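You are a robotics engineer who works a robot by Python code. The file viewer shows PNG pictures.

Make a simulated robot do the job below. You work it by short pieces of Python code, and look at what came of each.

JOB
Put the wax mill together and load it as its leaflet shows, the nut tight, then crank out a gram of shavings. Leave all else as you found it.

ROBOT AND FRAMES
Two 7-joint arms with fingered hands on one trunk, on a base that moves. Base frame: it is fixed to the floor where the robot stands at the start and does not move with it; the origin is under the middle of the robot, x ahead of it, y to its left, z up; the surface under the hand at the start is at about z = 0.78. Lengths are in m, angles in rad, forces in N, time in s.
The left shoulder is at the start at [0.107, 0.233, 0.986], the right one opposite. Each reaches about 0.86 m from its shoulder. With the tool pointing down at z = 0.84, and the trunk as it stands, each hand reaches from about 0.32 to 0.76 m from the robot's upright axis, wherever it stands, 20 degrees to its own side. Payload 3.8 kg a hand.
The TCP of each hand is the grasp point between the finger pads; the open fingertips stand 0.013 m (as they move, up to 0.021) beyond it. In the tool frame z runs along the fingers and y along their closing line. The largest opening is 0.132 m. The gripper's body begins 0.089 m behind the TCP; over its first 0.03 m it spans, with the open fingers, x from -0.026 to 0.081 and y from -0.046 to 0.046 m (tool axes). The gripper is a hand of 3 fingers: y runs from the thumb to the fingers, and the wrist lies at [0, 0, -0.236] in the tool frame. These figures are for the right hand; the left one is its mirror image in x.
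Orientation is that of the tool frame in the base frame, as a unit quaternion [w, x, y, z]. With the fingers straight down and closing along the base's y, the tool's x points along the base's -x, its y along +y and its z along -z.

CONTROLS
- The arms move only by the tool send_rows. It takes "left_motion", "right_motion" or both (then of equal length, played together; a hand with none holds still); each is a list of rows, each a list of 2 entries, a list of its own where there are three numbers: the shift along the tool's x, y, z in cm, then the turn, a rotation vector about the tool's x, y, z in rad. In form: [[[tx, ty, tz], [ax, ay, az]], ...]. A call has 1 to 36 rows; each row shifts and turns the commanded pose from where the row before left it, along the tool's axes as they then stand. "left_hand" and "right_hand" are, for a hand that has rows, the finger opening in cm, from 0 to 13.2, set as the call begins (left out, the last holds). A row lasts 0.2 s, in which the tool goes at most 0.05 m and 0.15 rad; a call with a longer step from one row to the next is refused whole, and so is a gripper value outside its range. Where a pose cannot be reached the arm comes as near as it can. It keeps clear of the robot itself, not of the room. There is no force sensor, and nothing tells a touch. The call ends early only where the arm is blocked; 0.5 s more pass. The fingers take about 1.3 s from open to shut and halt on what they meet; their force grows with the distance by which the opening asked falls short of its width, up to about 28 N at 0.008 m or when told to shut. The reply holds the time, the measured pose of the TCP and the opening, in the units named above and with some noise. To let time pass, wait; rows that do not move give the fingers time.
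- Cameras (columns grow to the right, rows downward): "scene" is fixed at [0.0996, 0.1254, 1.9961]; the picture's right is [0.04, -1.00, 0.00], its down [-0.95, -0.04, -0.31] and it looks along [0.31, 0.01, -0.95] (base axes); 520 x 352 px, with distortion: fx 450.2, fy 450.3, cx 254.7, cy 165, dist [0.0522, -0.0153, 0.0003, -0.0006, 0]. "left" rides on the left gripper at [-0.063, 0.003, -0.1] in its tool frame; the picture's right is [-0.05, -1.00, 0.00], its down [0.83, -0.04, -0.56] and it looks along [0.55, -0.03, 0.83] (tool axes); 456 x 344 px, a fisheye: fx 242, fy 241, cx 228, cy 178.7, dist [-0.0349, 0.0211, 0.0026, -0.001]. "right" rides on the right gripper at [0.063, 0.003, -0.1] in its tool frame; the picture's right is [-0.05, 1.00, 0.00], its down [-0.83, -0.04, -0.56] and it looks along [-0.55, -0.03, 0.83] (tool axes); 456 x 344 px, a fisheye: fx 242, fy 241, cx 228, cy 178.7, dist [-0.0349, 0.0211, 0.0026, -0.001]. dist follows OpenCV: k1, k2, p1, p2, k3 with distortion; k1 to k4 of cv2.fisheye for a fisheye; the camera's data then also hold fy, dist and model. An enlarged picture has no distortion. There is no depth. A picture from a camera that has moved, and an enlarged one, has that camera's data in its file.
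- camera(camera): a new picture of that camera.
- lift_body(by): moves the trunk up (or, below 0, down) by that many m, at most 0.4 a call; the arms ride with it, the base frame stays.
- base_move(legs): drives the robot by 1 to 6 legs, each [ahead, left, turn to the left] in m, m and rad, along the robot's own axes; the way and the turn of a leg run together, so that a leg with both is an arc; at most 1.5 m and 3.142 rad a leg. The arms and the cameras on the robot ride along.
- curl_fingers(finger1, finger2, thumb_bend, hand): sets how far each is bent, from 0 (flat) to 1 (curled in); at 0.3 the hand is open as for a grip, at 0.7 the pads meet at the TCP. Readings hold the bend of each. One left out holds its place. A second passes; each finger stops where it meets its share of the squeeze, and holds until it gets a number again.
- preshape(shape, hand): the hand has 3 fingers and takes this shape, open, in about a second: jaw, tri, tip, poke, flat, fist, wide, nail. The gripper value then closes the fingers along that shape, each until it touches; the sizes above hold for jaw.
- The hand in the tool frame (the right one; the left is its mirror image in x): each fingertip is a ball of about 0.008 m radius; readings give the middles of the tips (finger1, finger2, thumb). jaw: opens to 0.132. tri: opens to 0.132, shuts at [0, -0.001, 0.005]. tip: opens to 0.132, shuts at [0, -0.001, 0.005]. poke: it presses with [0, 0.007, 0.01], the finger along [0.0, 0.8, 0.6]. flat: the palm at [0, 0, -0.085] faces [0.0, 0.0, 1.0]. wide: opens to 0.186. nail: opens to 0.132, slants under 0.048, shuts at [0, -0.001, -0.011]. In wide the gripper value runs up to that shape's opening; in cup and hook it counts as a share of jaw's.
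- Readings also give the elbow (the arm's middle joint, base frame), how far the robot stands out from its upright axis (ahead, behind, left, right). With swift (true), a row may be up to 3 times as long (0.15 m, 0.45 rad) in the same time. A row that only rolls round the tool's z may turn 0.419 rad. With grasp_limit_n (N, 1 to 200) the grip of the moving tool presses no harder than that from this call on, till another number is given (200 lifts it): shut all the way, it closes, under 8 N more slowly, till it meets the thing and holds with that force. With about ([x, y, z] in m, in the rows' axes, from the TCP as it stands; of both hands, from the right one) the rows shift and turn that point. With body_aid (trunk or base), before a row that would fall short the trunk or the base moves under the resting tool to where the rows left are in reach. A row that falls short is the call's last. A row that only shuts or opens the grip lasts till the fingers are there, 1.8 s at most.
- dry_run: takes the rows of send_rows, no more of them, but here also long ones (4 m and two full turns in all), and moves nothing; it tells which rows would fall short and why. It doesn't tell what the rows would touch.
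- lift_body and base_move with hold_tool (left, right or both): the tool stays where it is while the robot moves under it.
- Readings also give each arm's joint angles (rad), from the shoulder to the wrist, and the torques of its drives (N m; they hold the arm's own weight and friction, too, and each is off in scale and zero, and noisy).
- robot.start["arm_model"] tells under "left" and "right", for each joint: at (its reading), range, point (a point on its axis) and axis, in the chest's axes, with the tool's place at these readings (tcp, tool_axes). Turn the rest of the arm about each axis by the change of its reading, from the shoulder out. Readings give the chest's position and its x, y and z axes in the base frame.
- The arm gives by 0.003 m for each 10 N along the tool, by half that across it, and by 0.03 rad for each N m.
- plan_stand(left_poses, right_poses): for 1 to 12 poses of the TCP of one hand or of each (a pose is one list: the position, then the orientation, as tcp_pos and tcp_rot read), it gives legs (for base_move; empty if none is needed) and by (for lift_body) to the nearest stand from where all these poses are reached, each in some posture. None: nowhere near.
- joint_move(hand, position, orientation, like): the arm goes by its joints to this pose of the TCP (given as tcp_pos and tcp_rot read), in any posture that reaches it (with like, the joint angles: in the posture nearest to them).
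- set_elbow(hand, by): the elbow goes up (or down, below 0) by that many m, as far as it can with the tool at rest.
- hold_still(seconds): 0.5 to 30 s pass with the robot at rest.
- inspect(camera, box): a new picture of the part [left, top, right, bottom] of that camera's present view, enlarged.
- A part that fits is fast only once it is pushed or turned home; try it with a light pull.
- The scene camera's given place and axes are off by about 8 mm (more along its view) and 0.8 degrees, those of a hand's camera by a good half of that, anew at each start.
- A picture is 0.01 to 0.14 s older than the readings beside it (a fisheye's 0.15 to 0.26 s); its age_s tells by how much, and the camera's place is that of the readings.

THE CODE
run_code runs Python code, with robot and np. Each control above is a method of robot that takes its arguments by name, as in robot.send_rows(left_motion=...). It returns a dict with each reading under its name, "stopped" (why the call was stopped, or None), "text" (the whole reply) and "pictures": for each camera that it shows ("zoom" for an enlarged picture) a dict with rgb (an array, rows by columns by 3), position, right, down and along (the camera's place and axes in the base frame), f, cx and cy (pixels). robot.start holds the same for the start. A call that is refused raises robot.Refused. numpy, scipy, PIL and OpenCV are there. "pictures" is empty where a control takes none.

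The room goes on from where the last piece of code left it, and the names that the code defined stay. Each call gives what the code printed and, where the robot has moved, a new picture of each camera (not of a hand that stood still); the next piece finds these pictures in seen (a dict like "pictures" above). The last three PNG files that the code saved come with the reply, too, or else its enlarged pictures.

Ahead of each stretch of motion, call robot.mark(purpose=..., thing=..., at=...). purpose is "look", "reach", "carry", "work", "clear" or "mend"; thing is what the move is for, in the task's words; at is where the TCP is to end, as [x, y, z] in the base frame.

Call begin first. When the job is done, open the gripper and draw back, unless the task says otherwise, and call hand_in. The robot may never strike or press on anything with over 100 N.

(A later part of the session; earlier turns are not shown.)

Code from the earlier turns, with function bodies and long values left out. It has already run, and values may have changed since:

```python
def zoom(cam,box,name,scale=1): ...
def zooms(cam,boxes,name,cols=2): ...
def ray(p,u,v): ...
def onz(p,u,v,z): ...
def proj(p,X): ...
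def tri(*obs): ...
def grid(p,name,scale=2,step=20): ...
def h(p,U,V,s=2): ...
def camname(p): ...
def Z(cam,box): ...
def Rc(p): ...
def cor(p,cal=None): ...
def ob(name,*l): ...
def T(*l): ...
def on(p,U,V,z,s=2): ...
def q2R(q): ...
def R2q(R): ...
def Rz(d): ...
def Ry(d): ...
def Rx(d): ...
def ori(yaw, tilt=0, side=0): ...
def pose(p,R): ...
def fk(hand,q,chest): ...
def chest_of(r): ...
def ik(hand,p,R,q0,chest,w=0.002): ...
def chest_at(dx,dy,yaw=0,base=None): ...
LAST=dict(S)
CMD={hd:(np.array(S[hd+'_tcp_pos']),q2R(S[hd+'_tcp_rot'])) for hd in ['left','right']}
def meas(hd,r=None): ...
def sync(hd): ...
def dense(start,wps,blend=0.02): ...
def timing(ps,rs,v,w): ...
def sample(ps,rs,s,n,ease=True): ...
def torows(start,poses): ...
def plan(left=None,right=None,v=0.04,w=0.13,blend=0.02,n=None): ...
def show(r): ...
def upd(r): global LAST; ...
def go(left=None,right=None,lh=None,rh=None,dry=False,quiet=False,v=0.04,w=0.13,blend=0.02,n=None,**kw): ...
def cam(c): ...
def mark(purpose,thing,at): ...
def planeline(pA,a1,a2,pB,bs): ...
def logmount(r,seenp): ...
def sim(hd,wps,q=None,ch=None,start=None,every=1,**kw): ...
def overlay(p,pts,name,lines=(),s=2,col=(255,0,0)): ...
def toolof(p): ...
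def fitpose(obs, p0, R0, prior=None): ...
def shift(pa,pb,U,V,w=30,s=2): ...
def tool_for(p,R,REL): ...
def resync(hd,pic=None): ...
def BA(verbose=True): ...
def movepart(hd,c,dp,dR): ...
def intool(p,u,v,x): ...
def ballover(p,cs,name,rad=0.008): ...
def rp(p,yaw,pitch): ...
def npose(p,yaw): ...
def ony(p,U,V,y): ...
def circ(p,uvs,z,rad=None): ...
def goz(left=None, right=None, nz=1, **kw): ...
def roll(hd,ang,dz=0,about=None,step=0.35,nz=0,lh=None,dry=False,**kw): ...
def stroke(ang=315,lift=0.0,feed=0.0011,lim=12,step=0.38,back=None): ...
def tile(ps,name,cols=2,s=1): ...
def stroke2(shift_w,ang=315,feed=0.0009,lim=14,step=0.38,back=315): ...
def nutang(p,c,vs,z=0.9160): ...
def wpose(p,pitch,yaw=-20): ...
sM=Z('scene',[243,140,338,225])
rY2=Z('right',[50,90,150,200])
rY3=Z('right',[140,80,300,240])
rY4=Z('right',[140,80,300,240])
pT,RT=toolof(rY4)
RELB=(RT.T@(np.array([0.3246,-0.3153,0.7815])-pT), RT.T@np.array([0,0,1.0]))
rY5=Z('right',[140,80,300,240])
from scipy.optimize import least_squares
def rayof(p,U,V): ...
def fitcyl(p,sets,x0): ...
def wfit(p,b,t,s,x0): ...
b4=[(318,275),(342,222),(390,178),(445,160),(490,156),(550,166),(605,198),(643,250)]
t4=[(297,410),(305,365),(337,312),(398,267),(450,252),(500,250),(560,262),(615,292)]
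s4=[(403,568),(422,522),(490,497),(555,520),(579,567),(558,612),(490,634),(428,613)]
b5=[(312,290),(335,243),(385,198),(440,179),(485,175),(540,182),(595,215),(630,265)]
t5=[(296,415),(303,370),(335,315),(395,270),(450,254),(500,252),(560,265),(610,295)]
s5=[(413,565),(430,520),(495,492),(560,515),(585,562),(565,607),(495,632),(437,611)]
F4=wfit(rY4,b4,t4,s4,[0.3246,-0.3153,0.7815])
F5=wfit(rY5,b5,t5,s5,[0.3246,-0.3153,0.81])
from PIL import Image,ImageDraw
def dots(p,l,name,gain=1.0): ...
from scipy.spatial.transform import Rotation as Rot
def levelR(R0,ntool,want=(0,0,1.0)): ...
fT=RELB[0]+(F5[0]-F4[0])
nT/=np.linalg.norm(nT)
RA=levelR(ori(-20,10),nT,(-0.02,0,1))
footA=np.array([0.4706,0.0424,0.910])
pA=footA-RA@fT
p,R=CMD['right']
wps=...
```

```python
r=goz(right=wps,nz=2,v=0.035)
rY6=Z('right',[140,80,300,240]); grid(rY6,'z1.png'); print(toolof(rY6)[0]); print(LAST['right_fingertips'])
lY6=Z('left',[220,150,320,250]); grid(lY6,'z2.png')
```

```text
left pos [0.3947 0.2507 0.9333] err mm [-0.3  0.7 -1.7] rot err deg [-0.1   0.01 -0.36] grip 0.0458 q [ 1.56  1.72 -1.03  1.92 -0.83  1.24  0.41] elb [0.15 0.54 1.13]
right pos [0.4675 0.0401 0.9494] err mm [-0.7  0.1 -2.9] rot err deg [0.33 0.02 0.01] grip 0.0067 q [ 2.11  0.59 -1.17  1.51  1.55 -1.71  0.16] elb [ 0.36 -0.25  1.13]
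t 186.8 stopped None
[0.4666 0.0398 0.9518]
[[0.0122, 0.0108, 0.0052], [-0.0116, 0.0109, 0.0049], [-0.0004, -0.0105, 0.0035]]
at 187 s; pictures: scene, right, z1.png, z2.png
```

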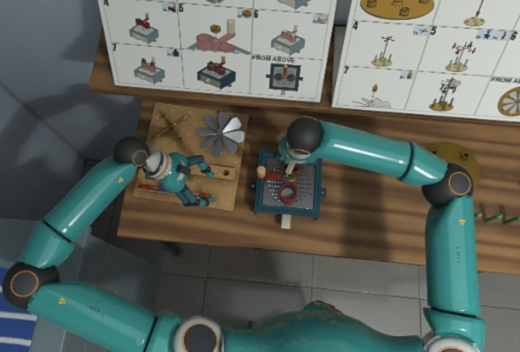

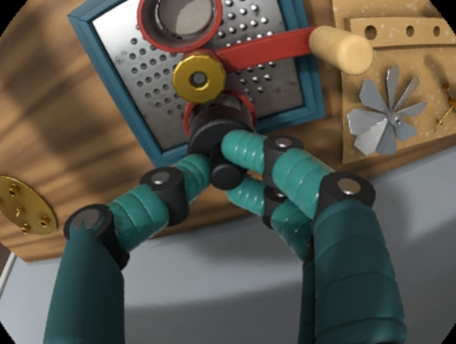

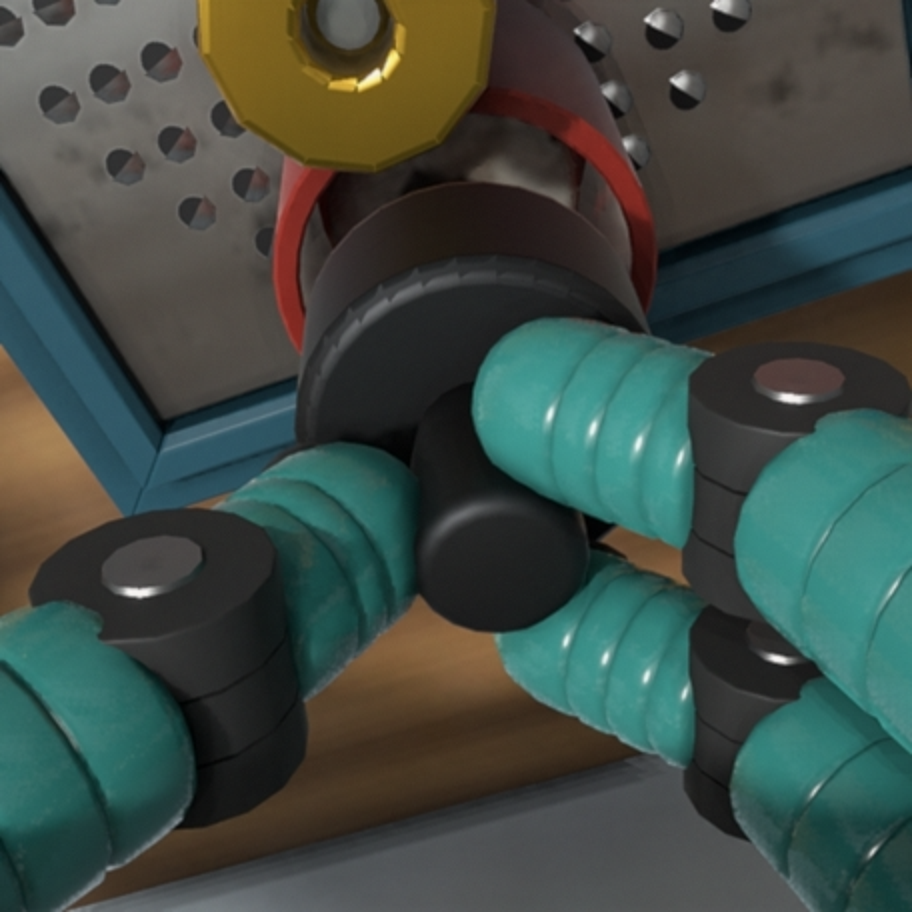

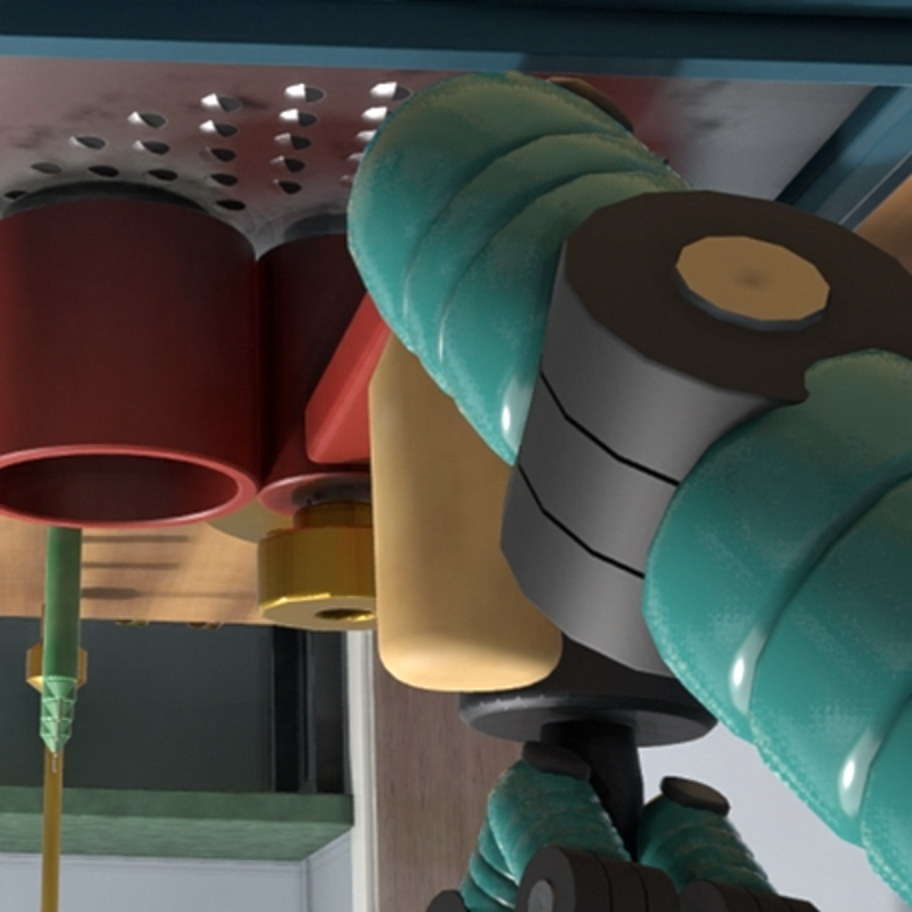

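```python
b6=[(310,293),(335,245),(385,203),(430,186),(475,182),(530,188),(590,222),(625,268)]
t6=[(296,418),(302,372),(333,318),(393,273),(450,257),(500,255),(560,268),(610,298)]
s6=[(417,563),(434,518),(498,490),(563,513),(588,560),(568,606),(498,631),(440,610)]
cupo=[(300,350),(279,305),(274,265),(283,210),(305,170),(490,88),(550,102),(610,145),(645,200),(657,255),(650,305)]
cupi=[(304,315),(299,270),(308,220),(335,172),(480,112),(540,126),(590,160),(622,210),(632,260)]
F6=wfit(rY6,b6,t6,s6,[0.47,0.0424,0.91])
for z in (0.897,0.898,0.899): print(z,circ(rY6,cupo,z),circ(rY6,cupi,z))
dots(rY6,b6+t6+s6+cupo+cupi,'z1.png',2.0)
print('foot with h fixed', )
for z in (0.909,0.910,0.911,0.912): print(z,circ(rY6,b6,z,0.0192))
print(T((lY6,588,712),(rY6,478,420)))
```

```text
foot [0.4704 0.0419 0.9109] tilt deg [-1.3  1.7] rms 0.21 | tool [0.0025 0.0011 0.0411] [-0.0985  0.076  -0.9922]
0.897 (array([0.4697, 0.0424, 0.0235]), np.float64(0.00012)) (array([0.4697, 0.0423, 0.0206]), np.float64(0.00028))
0.898 (array([0.4692, 0.0426, 0.0233]), np.float64(0.00011)) (array([0.4692, 0.0425, 0.0205]), np.float64(0.00028))
0.899 (array([0.4687, 0.0427, 0.0232]), np.float64(0.00011)) (array([0.4687, 0.0427, 0.0203]), np.float64(0.00027))
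foot with h fixed
0.909 (array([0.471 , 0.0419, 0.01  ]), np.float64(0.00022))
0.91 (array([0.4706, 0.042 , 0.01  ]), np.float64(0.00019))
0.911 (array([0.4702, 0.0421, 0.01  ]), np.float64(0.00015))
0.912 (array([0.4699, 0.0423, 0.01  ]), np.float64(0.00012))
(array([0.4688, 0.0423, 0.9289]), [0.0003, 0.0003])
at 187 s; pictures: z1.png
```

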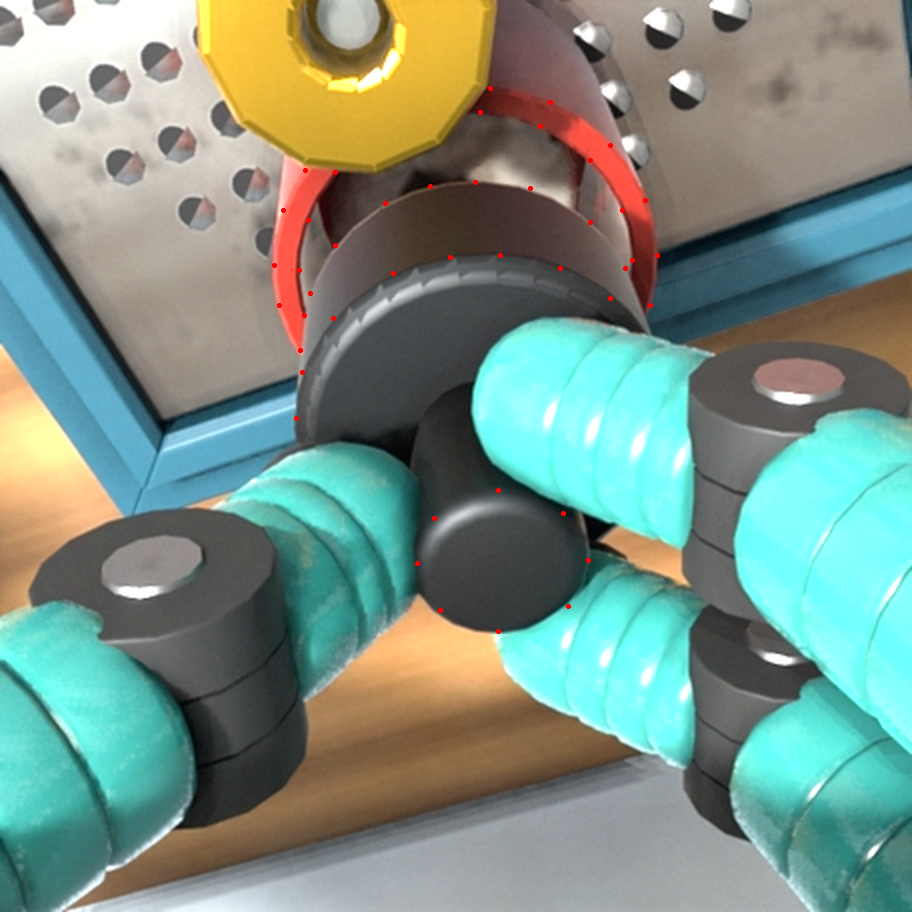

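```python
foot=np.array([0.4702,0.0421,0.911])
dR=Rot.from_rotvec(np.radians([1.4,0.4,0])).as_matrix()
ps=movepart('right',foot,np.array([-0.0007,0.0004,-0.0115]),dR)
r=goz(right=[ps],nz=2,v=0.006)
rY7=Z('right',[140,80,300,240]); grid(rY7,'z1.png'); print(toolof(rY7)[0]); print(LAST['right_fingertips'])
```

```text
left pos [0.3947 0.2507 0.9332] err mm [-0.3  0.7 -1.8] rot err deg [-0.1   0.06 -0.2 ] grip 0.0458 q [ 1.56  1.72 -1.03  1.92 -0.83  1.24  0.41] elb [0.15 0.54 1.13]
right pos [0.4675 0.0408 0.9403] err mm [-0.3  1.4 -0.4] rot err deg [ 0.1  -0.36  0.09] grip 0.0067 q [ 2.08  0.6  -1.16  1.54  1.53 -1.68  0.17] elb [ 0.36 -0.25  1.12]
t 187.7 stopped None
[0.4674 0.0383 0.9405]
[[0.0122, 0.0108, 0.0052], [-0.0116, 0.0109, 0.0049], [-0.0004, -0.0105, 0.0035]]
at 188 s; pictures: scene, right, z1.png
```

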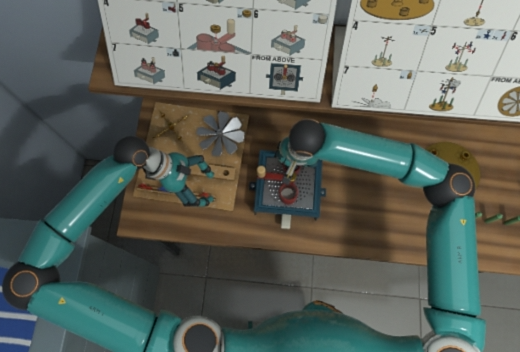

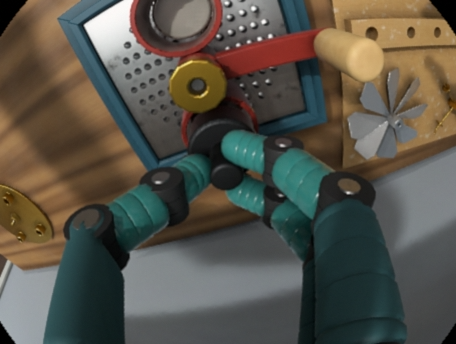

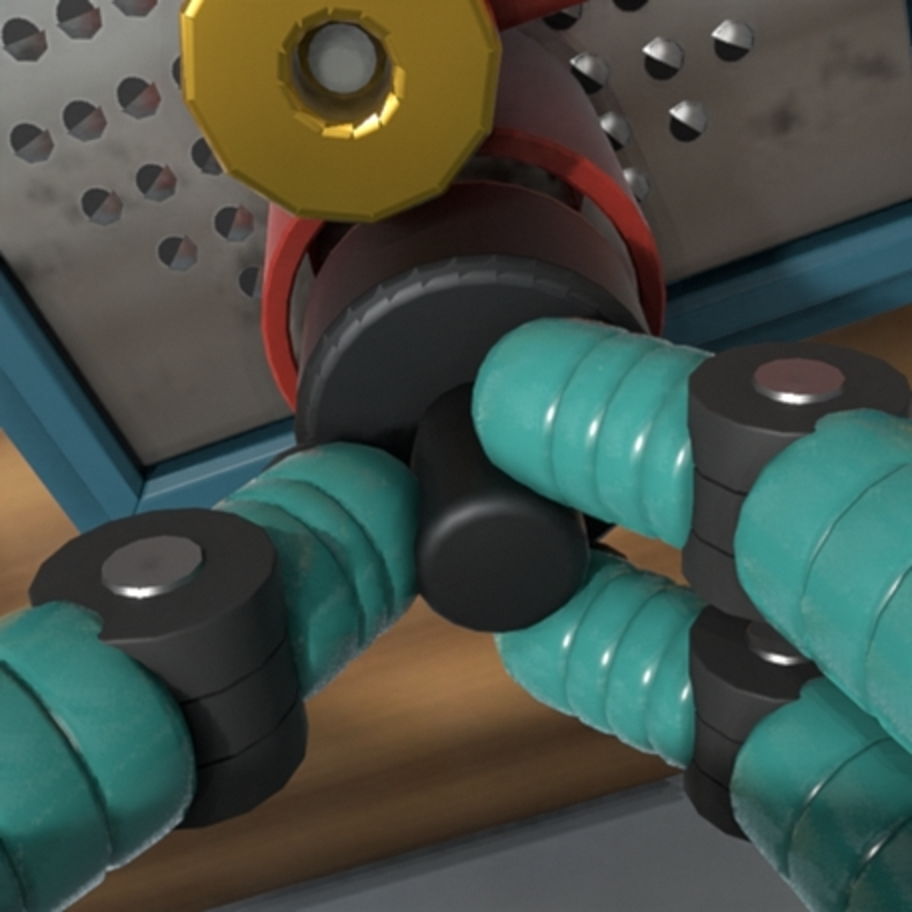

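```python
cupo=[(295,410),(268,355),(262,305),(272,255),(296,218),(492,131),(555,146),(615,188),(652,245),(666,300),(660,335)]
cupi=[(294,360),(288,310),(298,265),(325,222),(475,154),(540,167),(595,203),(630,255),(641,305)]
F7=wfit(rY7,b6,t6,s6,[0.47,0.0424,0.90])
for z in (0.897,0.898,0.899): print(z,circ(rY7,cupo,z),circ(rY7,cupi,z))
for z in (0.899,0.900,0.901): print(z,circ(rY7,b6,z,0.0192))
dots(rY7,b6+t6+s6+cupo+cupi,'z1.png',2.0)
```

```text
foot [0.4713 0.0413 0.8997] tilt deg [-1.4  0.4] rms 0.21 | tool [0.0025 0.0011 0.0411] [-0.0985  0.076  -0.9922]
0.897 (array([0.4708, 0.0411, 0.0234]), np.float64(0.00024)) (array([0.4707, 0.0412, 0.0206]), np.float64(0.00017))
0.898 (array([0.4702, 0.0412, 0.0232]), np.float64(0.00023)) (array([0.4702, 0.0413, 0.0204]), np.float64(0.00017))
0.899 (array([0.4697, 0.0414, 0.023 ]), np.float64(0.00023)) (array([0.4696, 0.0415, 0.0203]), np.float64(0.00017))
0.899 (array([0.4715, 0.0414, 0.01  ]), np.float64(0.0002))
0.9 (array([0.4711, 0.0415, 0.01  ]), np.float64(0.00017))
0.901 (array([0.4707, 0.0416, 0.01  ]), np.float64(0.00013))
at 188 s; pictures: z1.png
```

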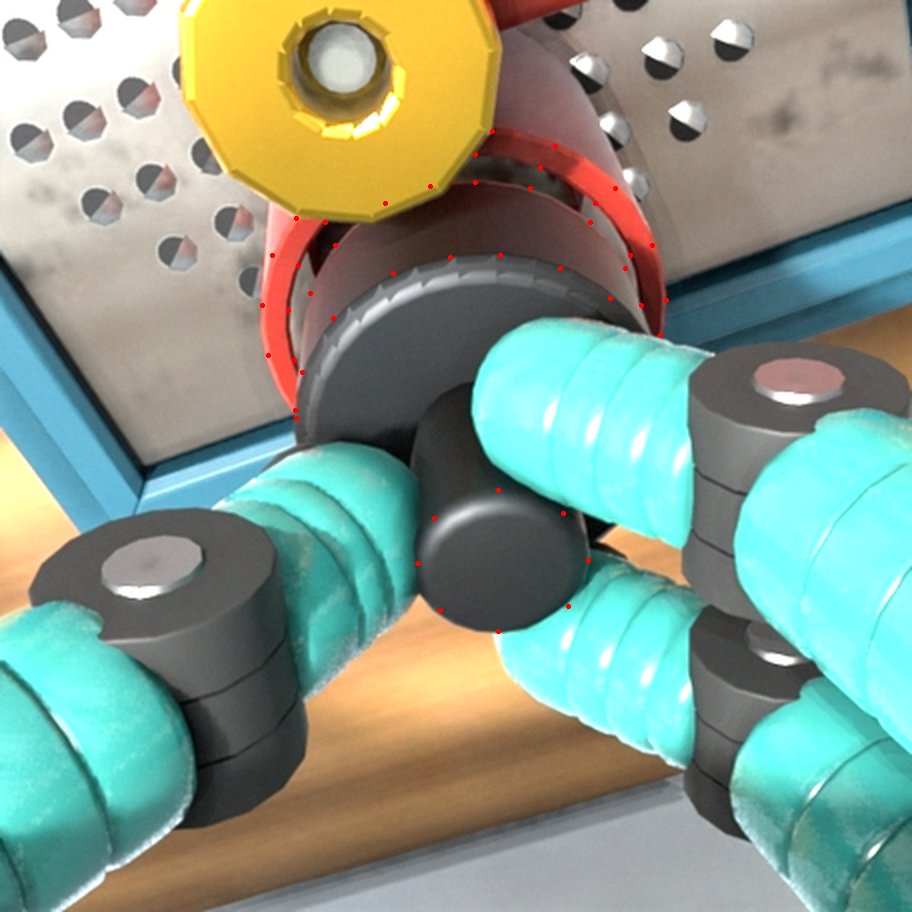

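```python
p,R=CMD['right']
r=goz(right=[(p+np.array([-0.0007,0,-0.002]),R),(p+np.array([-0.0007,0,-0.022]),R)],nz=1,v=0.004,blend=0.001)
rY8=Z('right',[140,80,300,240]); grid(rY8,'z1.png'); print(toolof(rY8)[0]); print(LAST['right_fingertips'])
```

```text
left pos [0.3947 0.2507 0.9332] err mm [-0.3  0.7 -1.8] rot err deg [-0.1   0.06 -0.2 ] grip 0.0458 q [ 1.56  1.72 -1.03  1.92 -0.83  1.24  0.41] elb [0.15 0.54 1.13]
right pos [0.4677 0.0382 0.9172] err mm [ 0.6 -1.2 -1.5] rot err deg [ 0.1  -0.36  0.09] grip 0.0067 q [ 2.05  0.6  -1.18  1.55  1.5  -1.65  0.18] elb [ 0.36 -0.25  1.11]
t 189.5 stopped None
[0.4667 0.0414 0.9184]
[[0.0122, 0.0108, 0.0052], [-0.0116, 0.0109, 0.0049], [-0.0004, -0.0105, 0.0035]]
at 190 s; pictures: scene, right, z1.png
```

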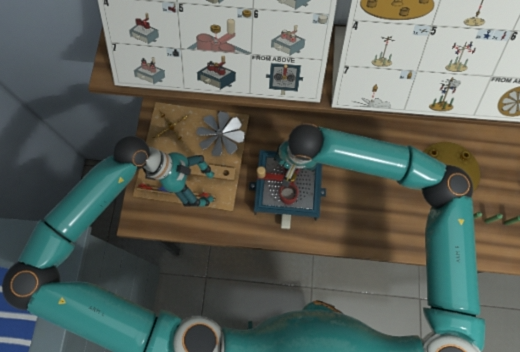

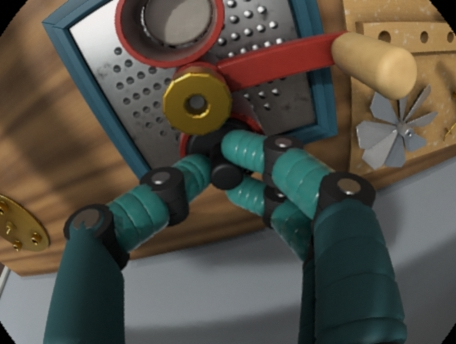

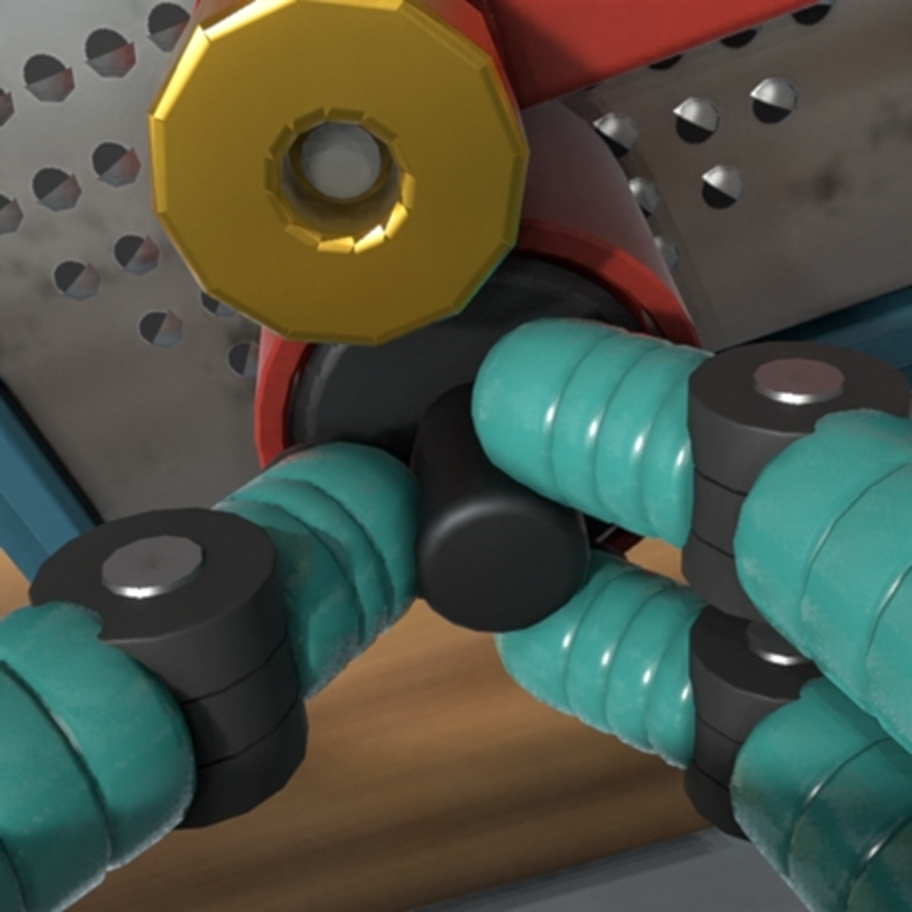

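```python
p,R=CMD['right']
r=go(right=[(p+np.array([0,0,-0.003]),R)],quiet=True)
mark('clear','weight',(p+np.array([0,0,-0.003])).tolist())
r=robot.send_rows(right_motion=[[[0,0,0],[0,0,0]]]*2,right_hand=3.0); upd(r); show(r)
rY9=Z('right',[140,80,300,240]); grid(rY9,'z1.png'); print(toolof(rY9)[0])
```

```text
left pos [0.3946 0.2507 0.9332] err mm [-0.4  0.7 -1.8] rot err deg [-0.1   0.06 -0.2 ] grip 0.0458 q [ 1.56  1.72 -1.03  1.92 -0.83  1.24  0.41] elb [0.15 0.54 1.13]
right pos [0.4673 0.0394 0.9136] err mm [ 0.2  0.  -2.1] rot err deg [ 0.1  -0.36  0.09] grip 0.0319 q [ 2.04  0.6  -1.18  1.56  1.5  -1.65  0.18] elb [ 0.36 -0.25  1.11]
t 191.1 stopped None
[0.4668 0.0408 0.9171]
at 191 s; pictures: scene, right, z1.png
```

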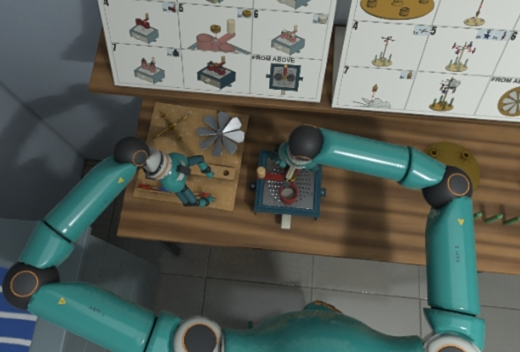

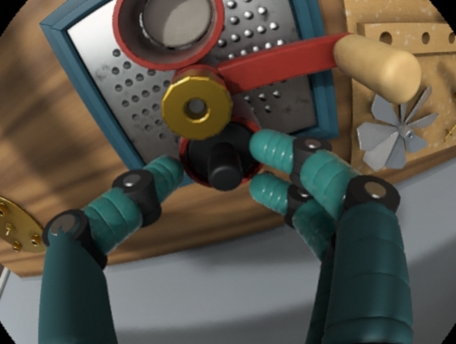

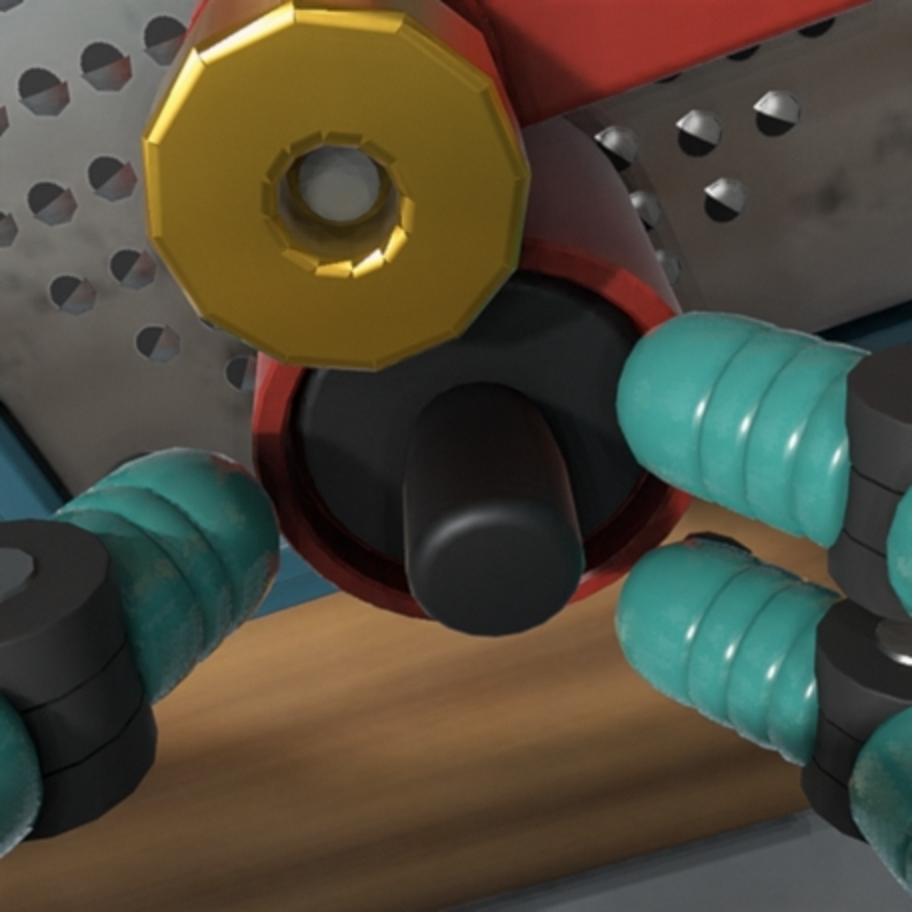

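```python
print(circ(rY2,[(450,318),(490,300),(540,294),(600,303),(680,340),(740,395),(768,460)],0.7815))
print(circ(rY2,[(344,478),(360,440),(410,403),(460,397),(540,410),(620,450),(690,510),(725,580),(710,625),(640,658)],0.800))
print(circ(rY2,[(371,662),(385,635),(440,628),(510,655),(546,700),(535,725),(490,738),(420,722)],0.8227))
sA=[(408,570),(425,522),(495,494),(562,518),(585,565),(565,612),(495,636),(432,615)]
for z in (0.914,0.916,0.918): print(z,circ(rY9,sA,z))
p,R=CMD['right']
Rv=ori(0,0)
W2=np.array([0.3117,-0.402,0.8205])
wps=[(p+np.array([-0.003,0,0.04]),R),(np.array([0.43,-0.06,0.965]),ori(-15,6)),(W2+np.array([0.002,0.03,0.10]),Rv),(W2+np.array([0,0,0.03]),Rv)]
sim('right',wps+[(W2,Rv),(W2+np.array([0,0,0.08]),Rv),(np.array([0.38,-0.06,0.965]),ori(10,0)),(np.array([0.397,0.05,0.96]),ori(10,0)),(np.array([0.397,0.05,0.915]),ori(10,0))],every=2)
```

```text
(array([ 0.3115, -0.4035,  0.019 ]), np.float64(0.00012))
(array([ 0.3121, -0.405 ,  0.0193]), np.float64(0.00041))
(array([ 0.3117, -0.4043,  0.0082]), np.float64(0.00044))
0.914 (array([0.4728, 0.0428, 0.0085]), np.float64(0.00038))
0.916 (array([0.4712, 0.0433, 0.0083]), np.float64(0.00038))
0.918 (array([0.4696, 0.0438, 0.0081]), np.float64(0.00037))
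   [0.466 0.039 0.935] 0.0 [ 2.07  0.6  -1.16  1.54  1.53 -1.68  0.17] elb [ 0.36 -0.25  1.12] wr [0.43 0.03 1.17] shelf 0.071
   [ 0.443 -0.022  0.961] 0.0 [ 2.07  0.77 -1.11  1.72  1.62 -1.76  0.14] elb [ 0.35 -0.31  1.13] wr [ 0.42 -0.02  1.2 ] shelf 0.085
   [ 0.416 -0.097  0.96 ] 0.0 [ 2.    0.99 -1.06  1.92  1.69 -1.78  0.06] elb [ 0.32 -0.37  1.13] wr [ 0.4  -0.09  1.2 ] shelf 0.102
   [ 0.389 -0.17   0.949] 0.0 [ 1.89  1.23 -1.01  2.1   1.75 -1.74 -0.08] elb [ 0.28 -0.44  1.13] wr [ 0.37 -0.17  1.19] shelf 0.119
   [ 0.362 -0.243  0.939] 0.0 [ 1.78  1.51 -0.96  2.21  1.81 -1.67 -0.3 ] elb [ 0.21 -0.5   1.13] wr [ 0.35 -0.24  1.17] shelf 0.136
   [ 0.334 -0.317  0.928] 0.0 [ 1.67  1.8  -0.97  2.26  1.86 -1.56 -0.61] elb [ 0.13 -0.54  1.16] wr [ 0.33 -0.32  1.16] shelf 0.154
   [ 0.313 -0.381  0.899] 0.0 [ 1.57  2.01 -1.09  2.25  1.85 -1.39 -0.9 ] elb [ 0.06 -0.54  1.18] wr [ 0.31 -0.38  1.14] shelf 0.167
   [ 0.312 -0.402  0.838] 0.0 [ 1.46  2.   -1.21  2.24  1.73 -1.21 -0.95] elb [ 0.07 -0.54  1.17] wr [ 0.31 -0.4   1.07] shelf 0.182
   [ 0.316 -0.38   0.905] 0.0 [ 1.58  2.   -1.07  2.24  1.86 -1.42 -0.91] elb [ 0.07 -0.54  1.18] wr [ 0.32 -0.38  1.14] shelf 0.164
   [ 0.331 -0.304  0.919] 0.0 [ 1.69  1.76 -1.01  2.27  1.85 -1.55 -0.66] elb [ 0.14 -0.53  1.15] wr [ 0.33 -0.3   1.16] shelf 0.153
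   [ 0.347 -0.227  0.933] 0.0 [ 1.82  1.48 -1.02  2.24  1.84 -1.66 -0.44] elb [ 0.22 -0.5   1.14] wr [ 0.35 -0.23  1.17] shelf 0.142
   [ 0.362 -0.151  0.948] 0.0 [ 1.94  1.21 -1.06  2.13  1.83 -1.71 -0.3 ] elb [ 0.28 -0.44  1.13] wr [ 0.36 -0.15  1.18] shelf 0.131
   [ 0.377 -0.075  0.962] 0.0 [ 2.05  0.96 -1.1   1.96  1.82 -1.74 -0.24] elb [ 0.33 -0.36  1.14] wr [ 0.38 -0.07  1.2 ] shelf 0.121
   [0.39  0.003 0.962] 0.0 [ 2.12  0.73 -1.15  1.76  1.77 -1.74 -0.22] elb [ 0.35 -0.29  1.14] wr [0.39 0.   1.2 ] shelf 0.112
   [0.397 0.05  0.931] 0.0 [ 2.11  0.58 -1.2   1.64  1.71 -1.69 -0.22] elb [ 0.36 -0.24  1.13] wr [0.4  0.05 1.17] shelf 0.108
   [0.397 0.05  0.915] 0.0 [ 2.09  0.58 -1.22  1.65  1.68 -1.67 -0.21] elb [ 0.36 -0.24  1.12] wr [0.4  0.05 1.15] shelf 0.108
at 191 s; pictures: none, as the robot has not moved
```

```python
W2=np.array([0.3116,-0.404-0.0027,0.8215])
wps=[(p+np.array([-0.003,0,0.04]),R),(np.array([0.43,-0.06,0.965]),ori(-15,6)),(W2+np.array([0.002,0.03,0.10]),Rv),(W2+np.array([0,0,0.027]),Rv)]
mark('reach','weight',W2.tolist())
r=goz(right=wps,nz=1)
rZ=Z('right',[140,80,300,240]); grid(rZ,'z1.png'); print(toolof(rZ)[0])
sM2=Z('scene',[243,140,338,225]); grid(sM2,'z2.png')
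```

```text
left pos [0.3946 0.2506 0.9333] err mm [-0.4  0.6 -1.7] rot err deg [-0.1   0.06 -0.2 ] grip 0.0458 q [ 1.57  1.72 -1.03  1.92 -0.83  1.24  0.41] elb [0.15 0.54 1.13]
right pos [ 0.3116 -0.406   0.8435] err mm [ 0.   0.7 -5. ] rot err deg [ 0.23 -0.23  0.  ] grip 0.0319 q [ 1.37  2.03 -1.11  2.23  1.76 -1.2  -0.97] elb [ 0.06 -0.54  1.18]
t 194.7 stopped None
[ 0.3122 -0.4067  0.8461]
at 195 s; pictures: scene, right, z1.png, z2.png
```

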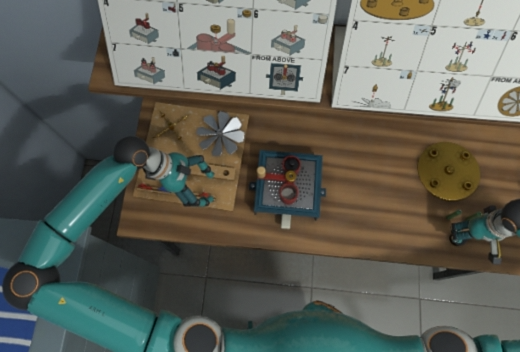

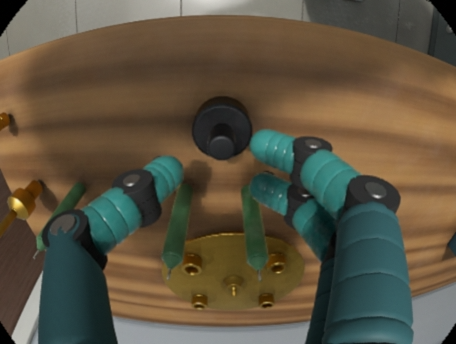

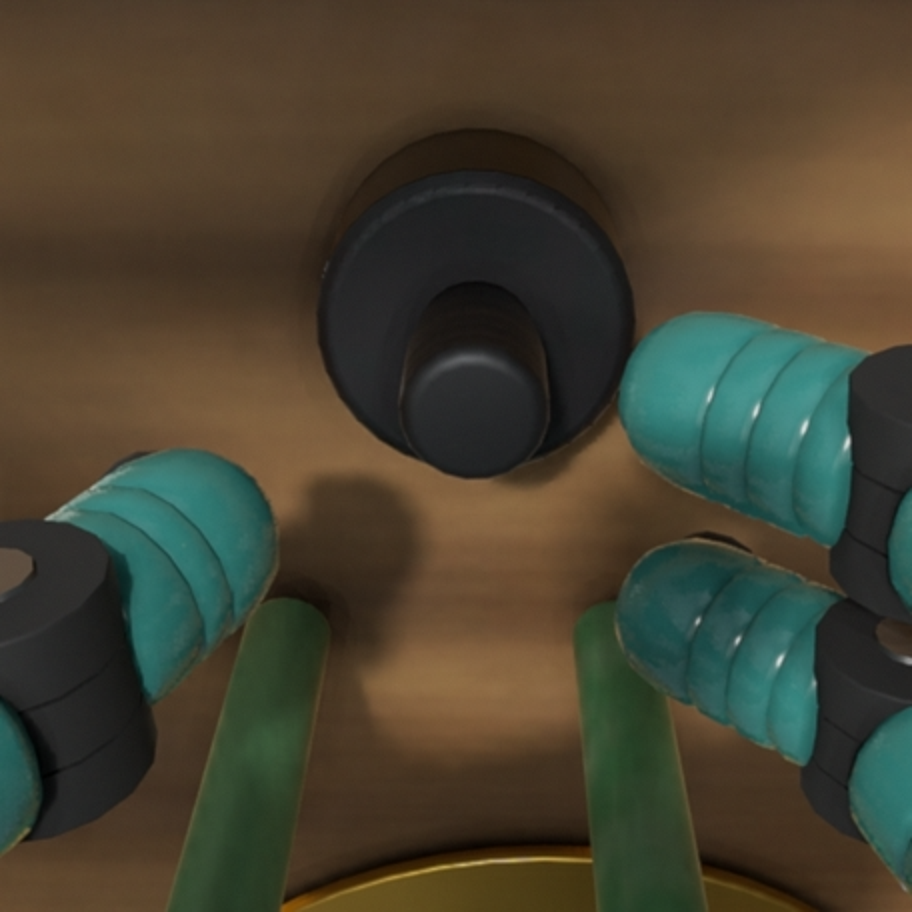

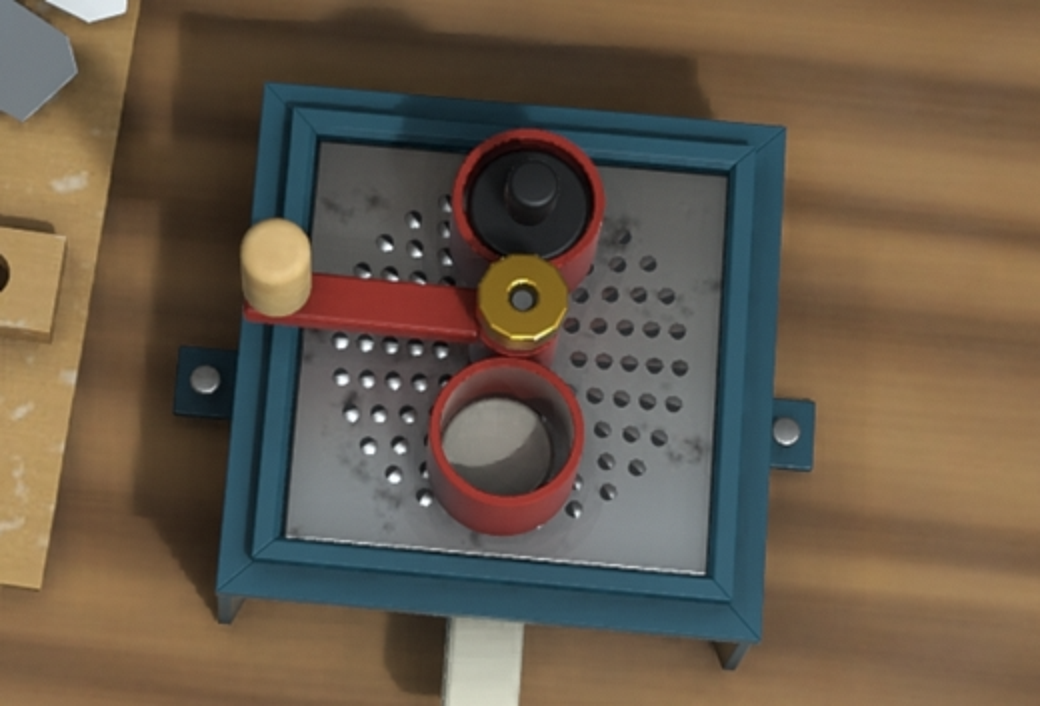

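```python
cb=circ(rZ,[(345,208),(380,163),(430,135),(478,128),(530,137),(575,165),(610,210)],0.7815); print(cb)
ct=circ(rZ,[(318,320),(335,245),(390,190),(475,169),(560,192),(615,245),(635,320),(615,395),(560,447),(395,450),(338,395)],0.800); print(ct)
cs=circ(rZ,[(400,408),(420,358),(475,337),(530,358),(550,408),(530,457),(475,478),(420,457)],0.8227); print(cs)
C=np.r_[(cb[0][:2]+ct[0][:2])/2,0.8165]
tcp=C-0.005*Rv[:,2]-0.0027*Rv[:,1]
off=toolof(rZ)[0]-CMD['right'][0]; print('off',off,'tcp',tcp)
r=goz(right=[(tcp-off+np.array([0,0,0.010]),Rv),(tcp-off,Rv)],nz=1,v=0.015,blend=0.004)
rZ2=Z('right',[140,80,300,240]); grid(rZ2,'z1.png'); print(toolof(rZ2)[0]); print(LAST['right_fingertips'])
```

```text
(array([ 0.3109, -0.405 ,  0.0192]), np.float64(7e-05))
(array([ 0.3104, -0.405 ,  0.019 ]), np.float64(0.00026))
(array([ 0.3098, -0.4049,  0.008 ]), np.float64(0.00021))
off [ 0.0006 -0.     -0.0024] tcp [ 0.3107 -0.4077  0.8215]
left pos [0.3946 0.2507 0.9333] err mm [-0.4  0.7 -1.7] rot err deg [-0.1   0.01 -0.36] grip 0.0458 q [ 1.57  1.72 -1.03  1.92 -0.83  1.24  0.41] elb [0.15 0.54 1.13]
right pos [ 0.3097 -0.406   0.8207] err mm [-0.4  1.7 -3.2] rot err deg [ 0.23 -0.46  0.11] grip 0.0319 q [ 1.33  2.   -1.14  2.24  1.7  -1.14 -0.95] elb [ 0.07 -0.54  1.17]
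t 195.5 stopped None
[ 0.3099 -0.4076  0.8214]
[[0.0121, 0.0231, 0.0054], [-0.0126, 0.0235, 0.0051], [0.0003, -0.025, 0.0044]]
at 196 s; pictures: scene, right, z1.png
```

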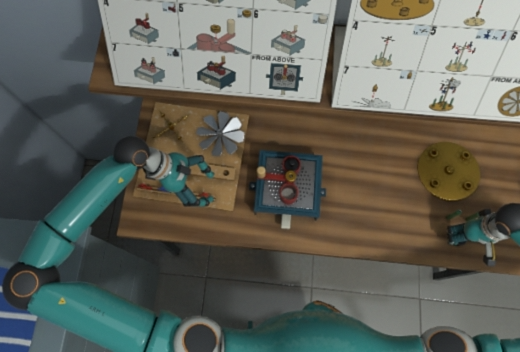

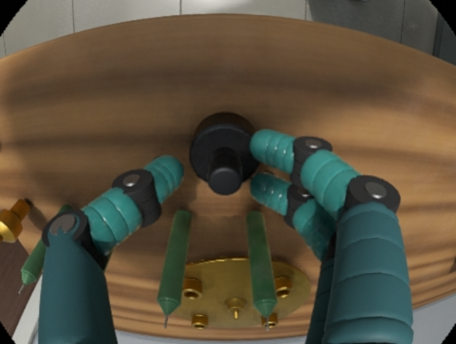

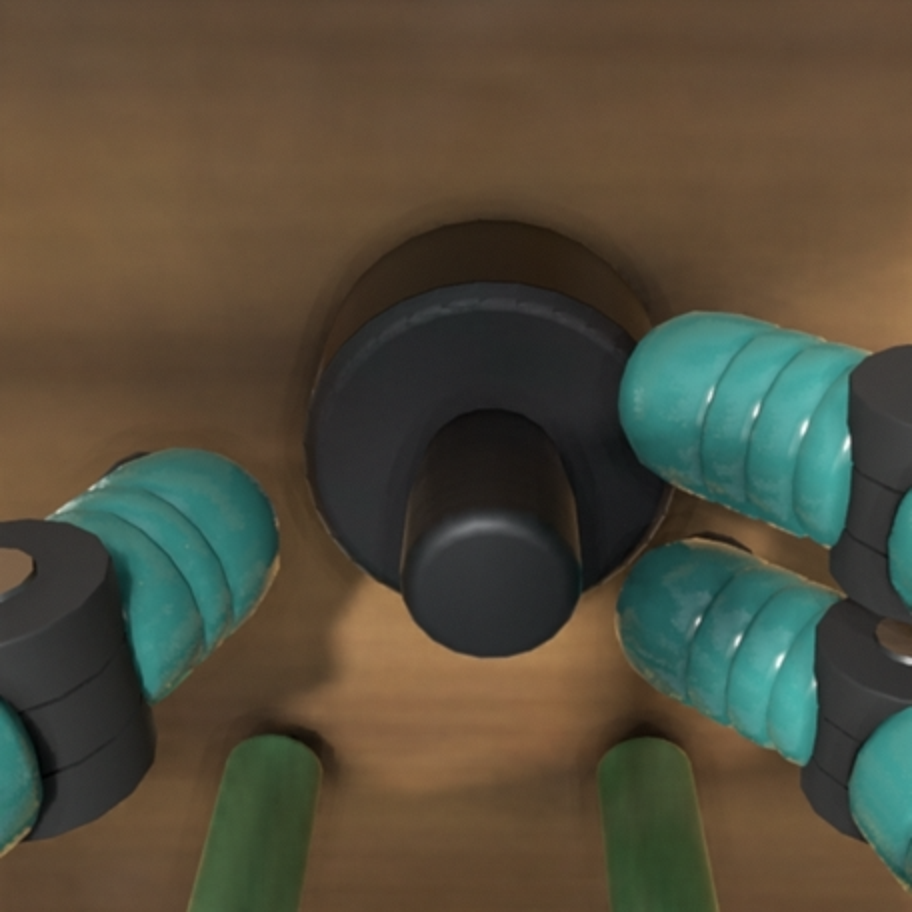

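```python
r=robot.send_rows(right_motion=[[[0,0,0],[0,0,0]]]*2,right_hand=0,grasp_limit_n=10); upd(r); show(r)
rZ3=Z('right',[140,80,300,240]); grid(rZ3,'z2.png'); print(LAST['right_fingertips'])
if 0.003<LAST['right_grip_width']<0.012:
    p,R=CMD['right']
    mark('carry','weight',[0.397,0.046,0.92])
    r=goz(right=[(p+np.array([0,0,0.008]),R),(p+np.array([0,0,0.03]),R)],nz=1,v=0.012,blend=0.002)
    rZ4=Z('right',[140,80,300,240]); grid(rZ4,'z1.png'); print(toolof(rZ4)[0]); print(LAST['right_fingertips'])
```

```text
left pos [0.3946 0.2507 0.9333] err mm [-0.4  0.7 -1.7] rot err deg [-0.1   0.01 -0.36] grip 0.0458 q [ 1.57  1.72 -1.03  1.92 -0.83  1.24  0.41] elb [0.15 0.54 1.13]
right pos [ 0.3097 -0.4061  0.8207] err mm [-0.4  1.6 -3.2] rot err deg [ 0.23 -0.34  0.  ] grip 0.009 q [ 1.33  2.   -1.14  2.24  1.7  -1.14 -0.95] elb [ 0.07 -0.54  1.17]
t 197.1 stopped None
[[0.0119, 0.0098, 0.0046], [-0.0121, 0.0136, 0.005], [0.0005, -0.0115, 0.0045]]
left pos [0.3946 0.2507 0.9332] err mm [-0.4  0.7 -1.8] rot err deg [-0.1   0.06 -0.2 ] grip 0.0458 q [ 1.57  1.72 -1.03  1.92 -0.83  1.24  0.41] elb [0.15 0.54 1.13]
right pos [ 0.3105 -0.4065  0.8504] err mm [ 0.4  1.2 -3.5] rot err deg [ 0.11 -0.46  0.  ] grip 0.0 q [ 1.36  2.05 -1.09  2.24  1.78 -1.21 -0.98] elb [ 0.06 -0.54  1.18]
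t 198.4 stopped None
[ 0.3094 -0.4067  0.8524]
[[0.0121, 0.0047, 0.006], [-0.0119, 0.0078, 0.0053], [-0.0003, -0.006, 0.0042]]
at 199 s; pictures: scene, right, z2.png, z1.png
```

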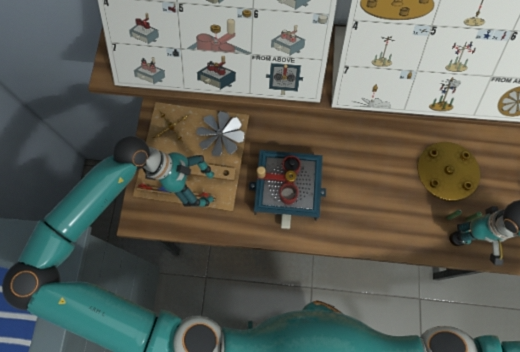

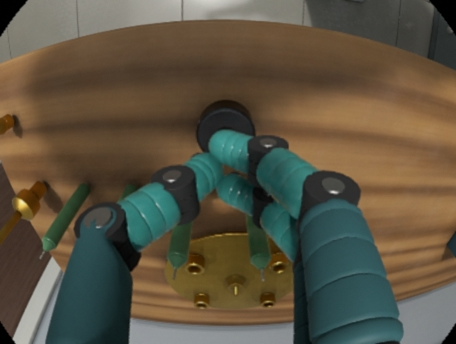

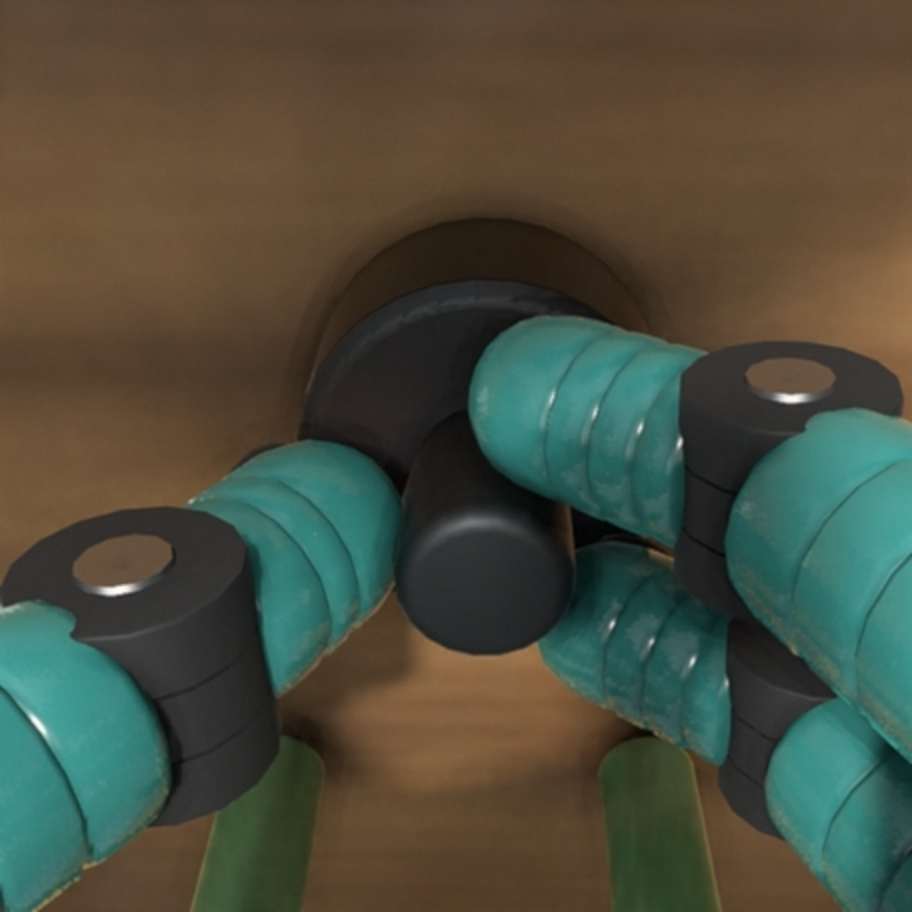

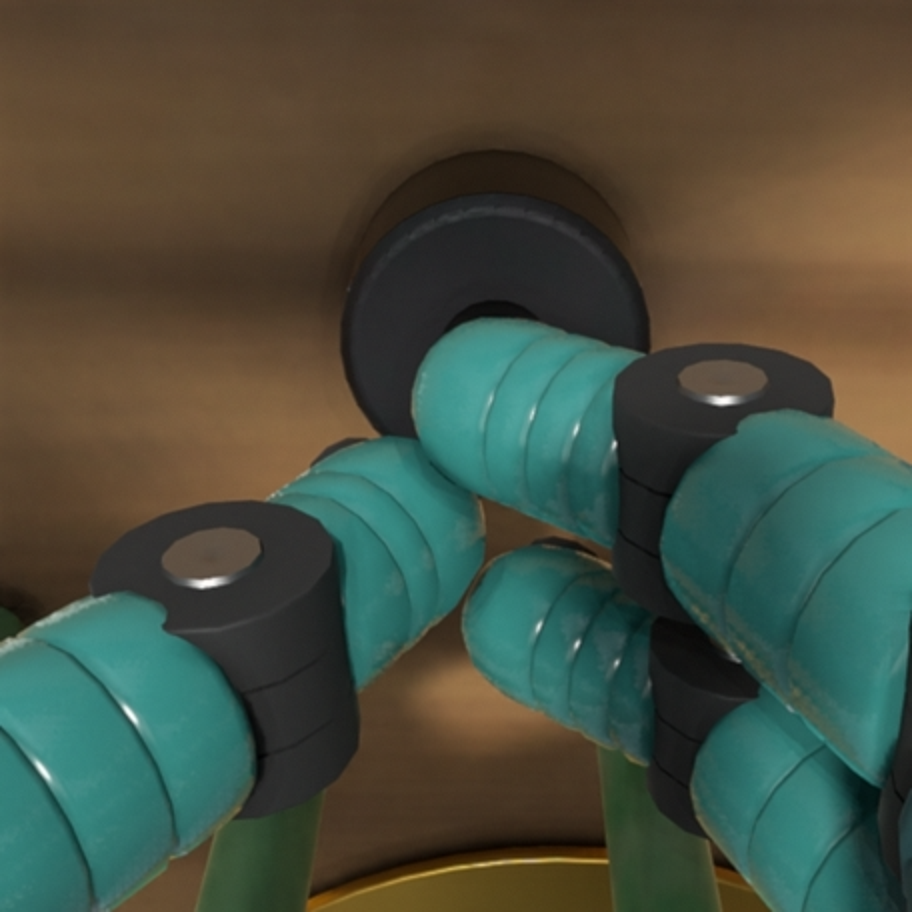

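```python
cb=circ(rZ4,[(362,232),(395,187),(445,158),(495,150),(545,158),(590,186),(625,232)],0.7815); print(cb)
ct=circ(rZ4,[(341,335),(357,268),(410,214),(495,192),(578,214),(632,268),(650,335),(358,402),(380,432)],0.800); print(ct)
# reference: the failed grip
c2=circ(rZ2,[(330,320),(360,272),(420,232),(490,220),(555,232),(615,270),(648,315)],0.7815); print('before',c2)
pT,RT=toolof(rZ2); print('in tool',RT.T@(np.r_[c2[0][:2],0.8165]-pT))
c1=circ(rY3,[(318,275),(342,222),(390,178),(445,158),(490,154),(550,164),(605,196),(643,248)],0.7815); pT,RT=toolof(rY3); print('first in tool',RT.T@(np.r_[c1[0][:2],0.8165]-pT))
```

```text
(array([ 0.3132, -0.4032,  0.0198]), np.float64(0.0001))
(array([ 0.3125, -0.403 ,  0.0194]), np.float64(0.00013))
before (array([ 0.3131, -0.4045,  0.0201]), np.float64(9e-05))
in tool [-0.0032  0.003   0.0049]
first in tool [0.0001 0.003  0.0051]
at 199 s; pictures: none, as the robot has not moved
```

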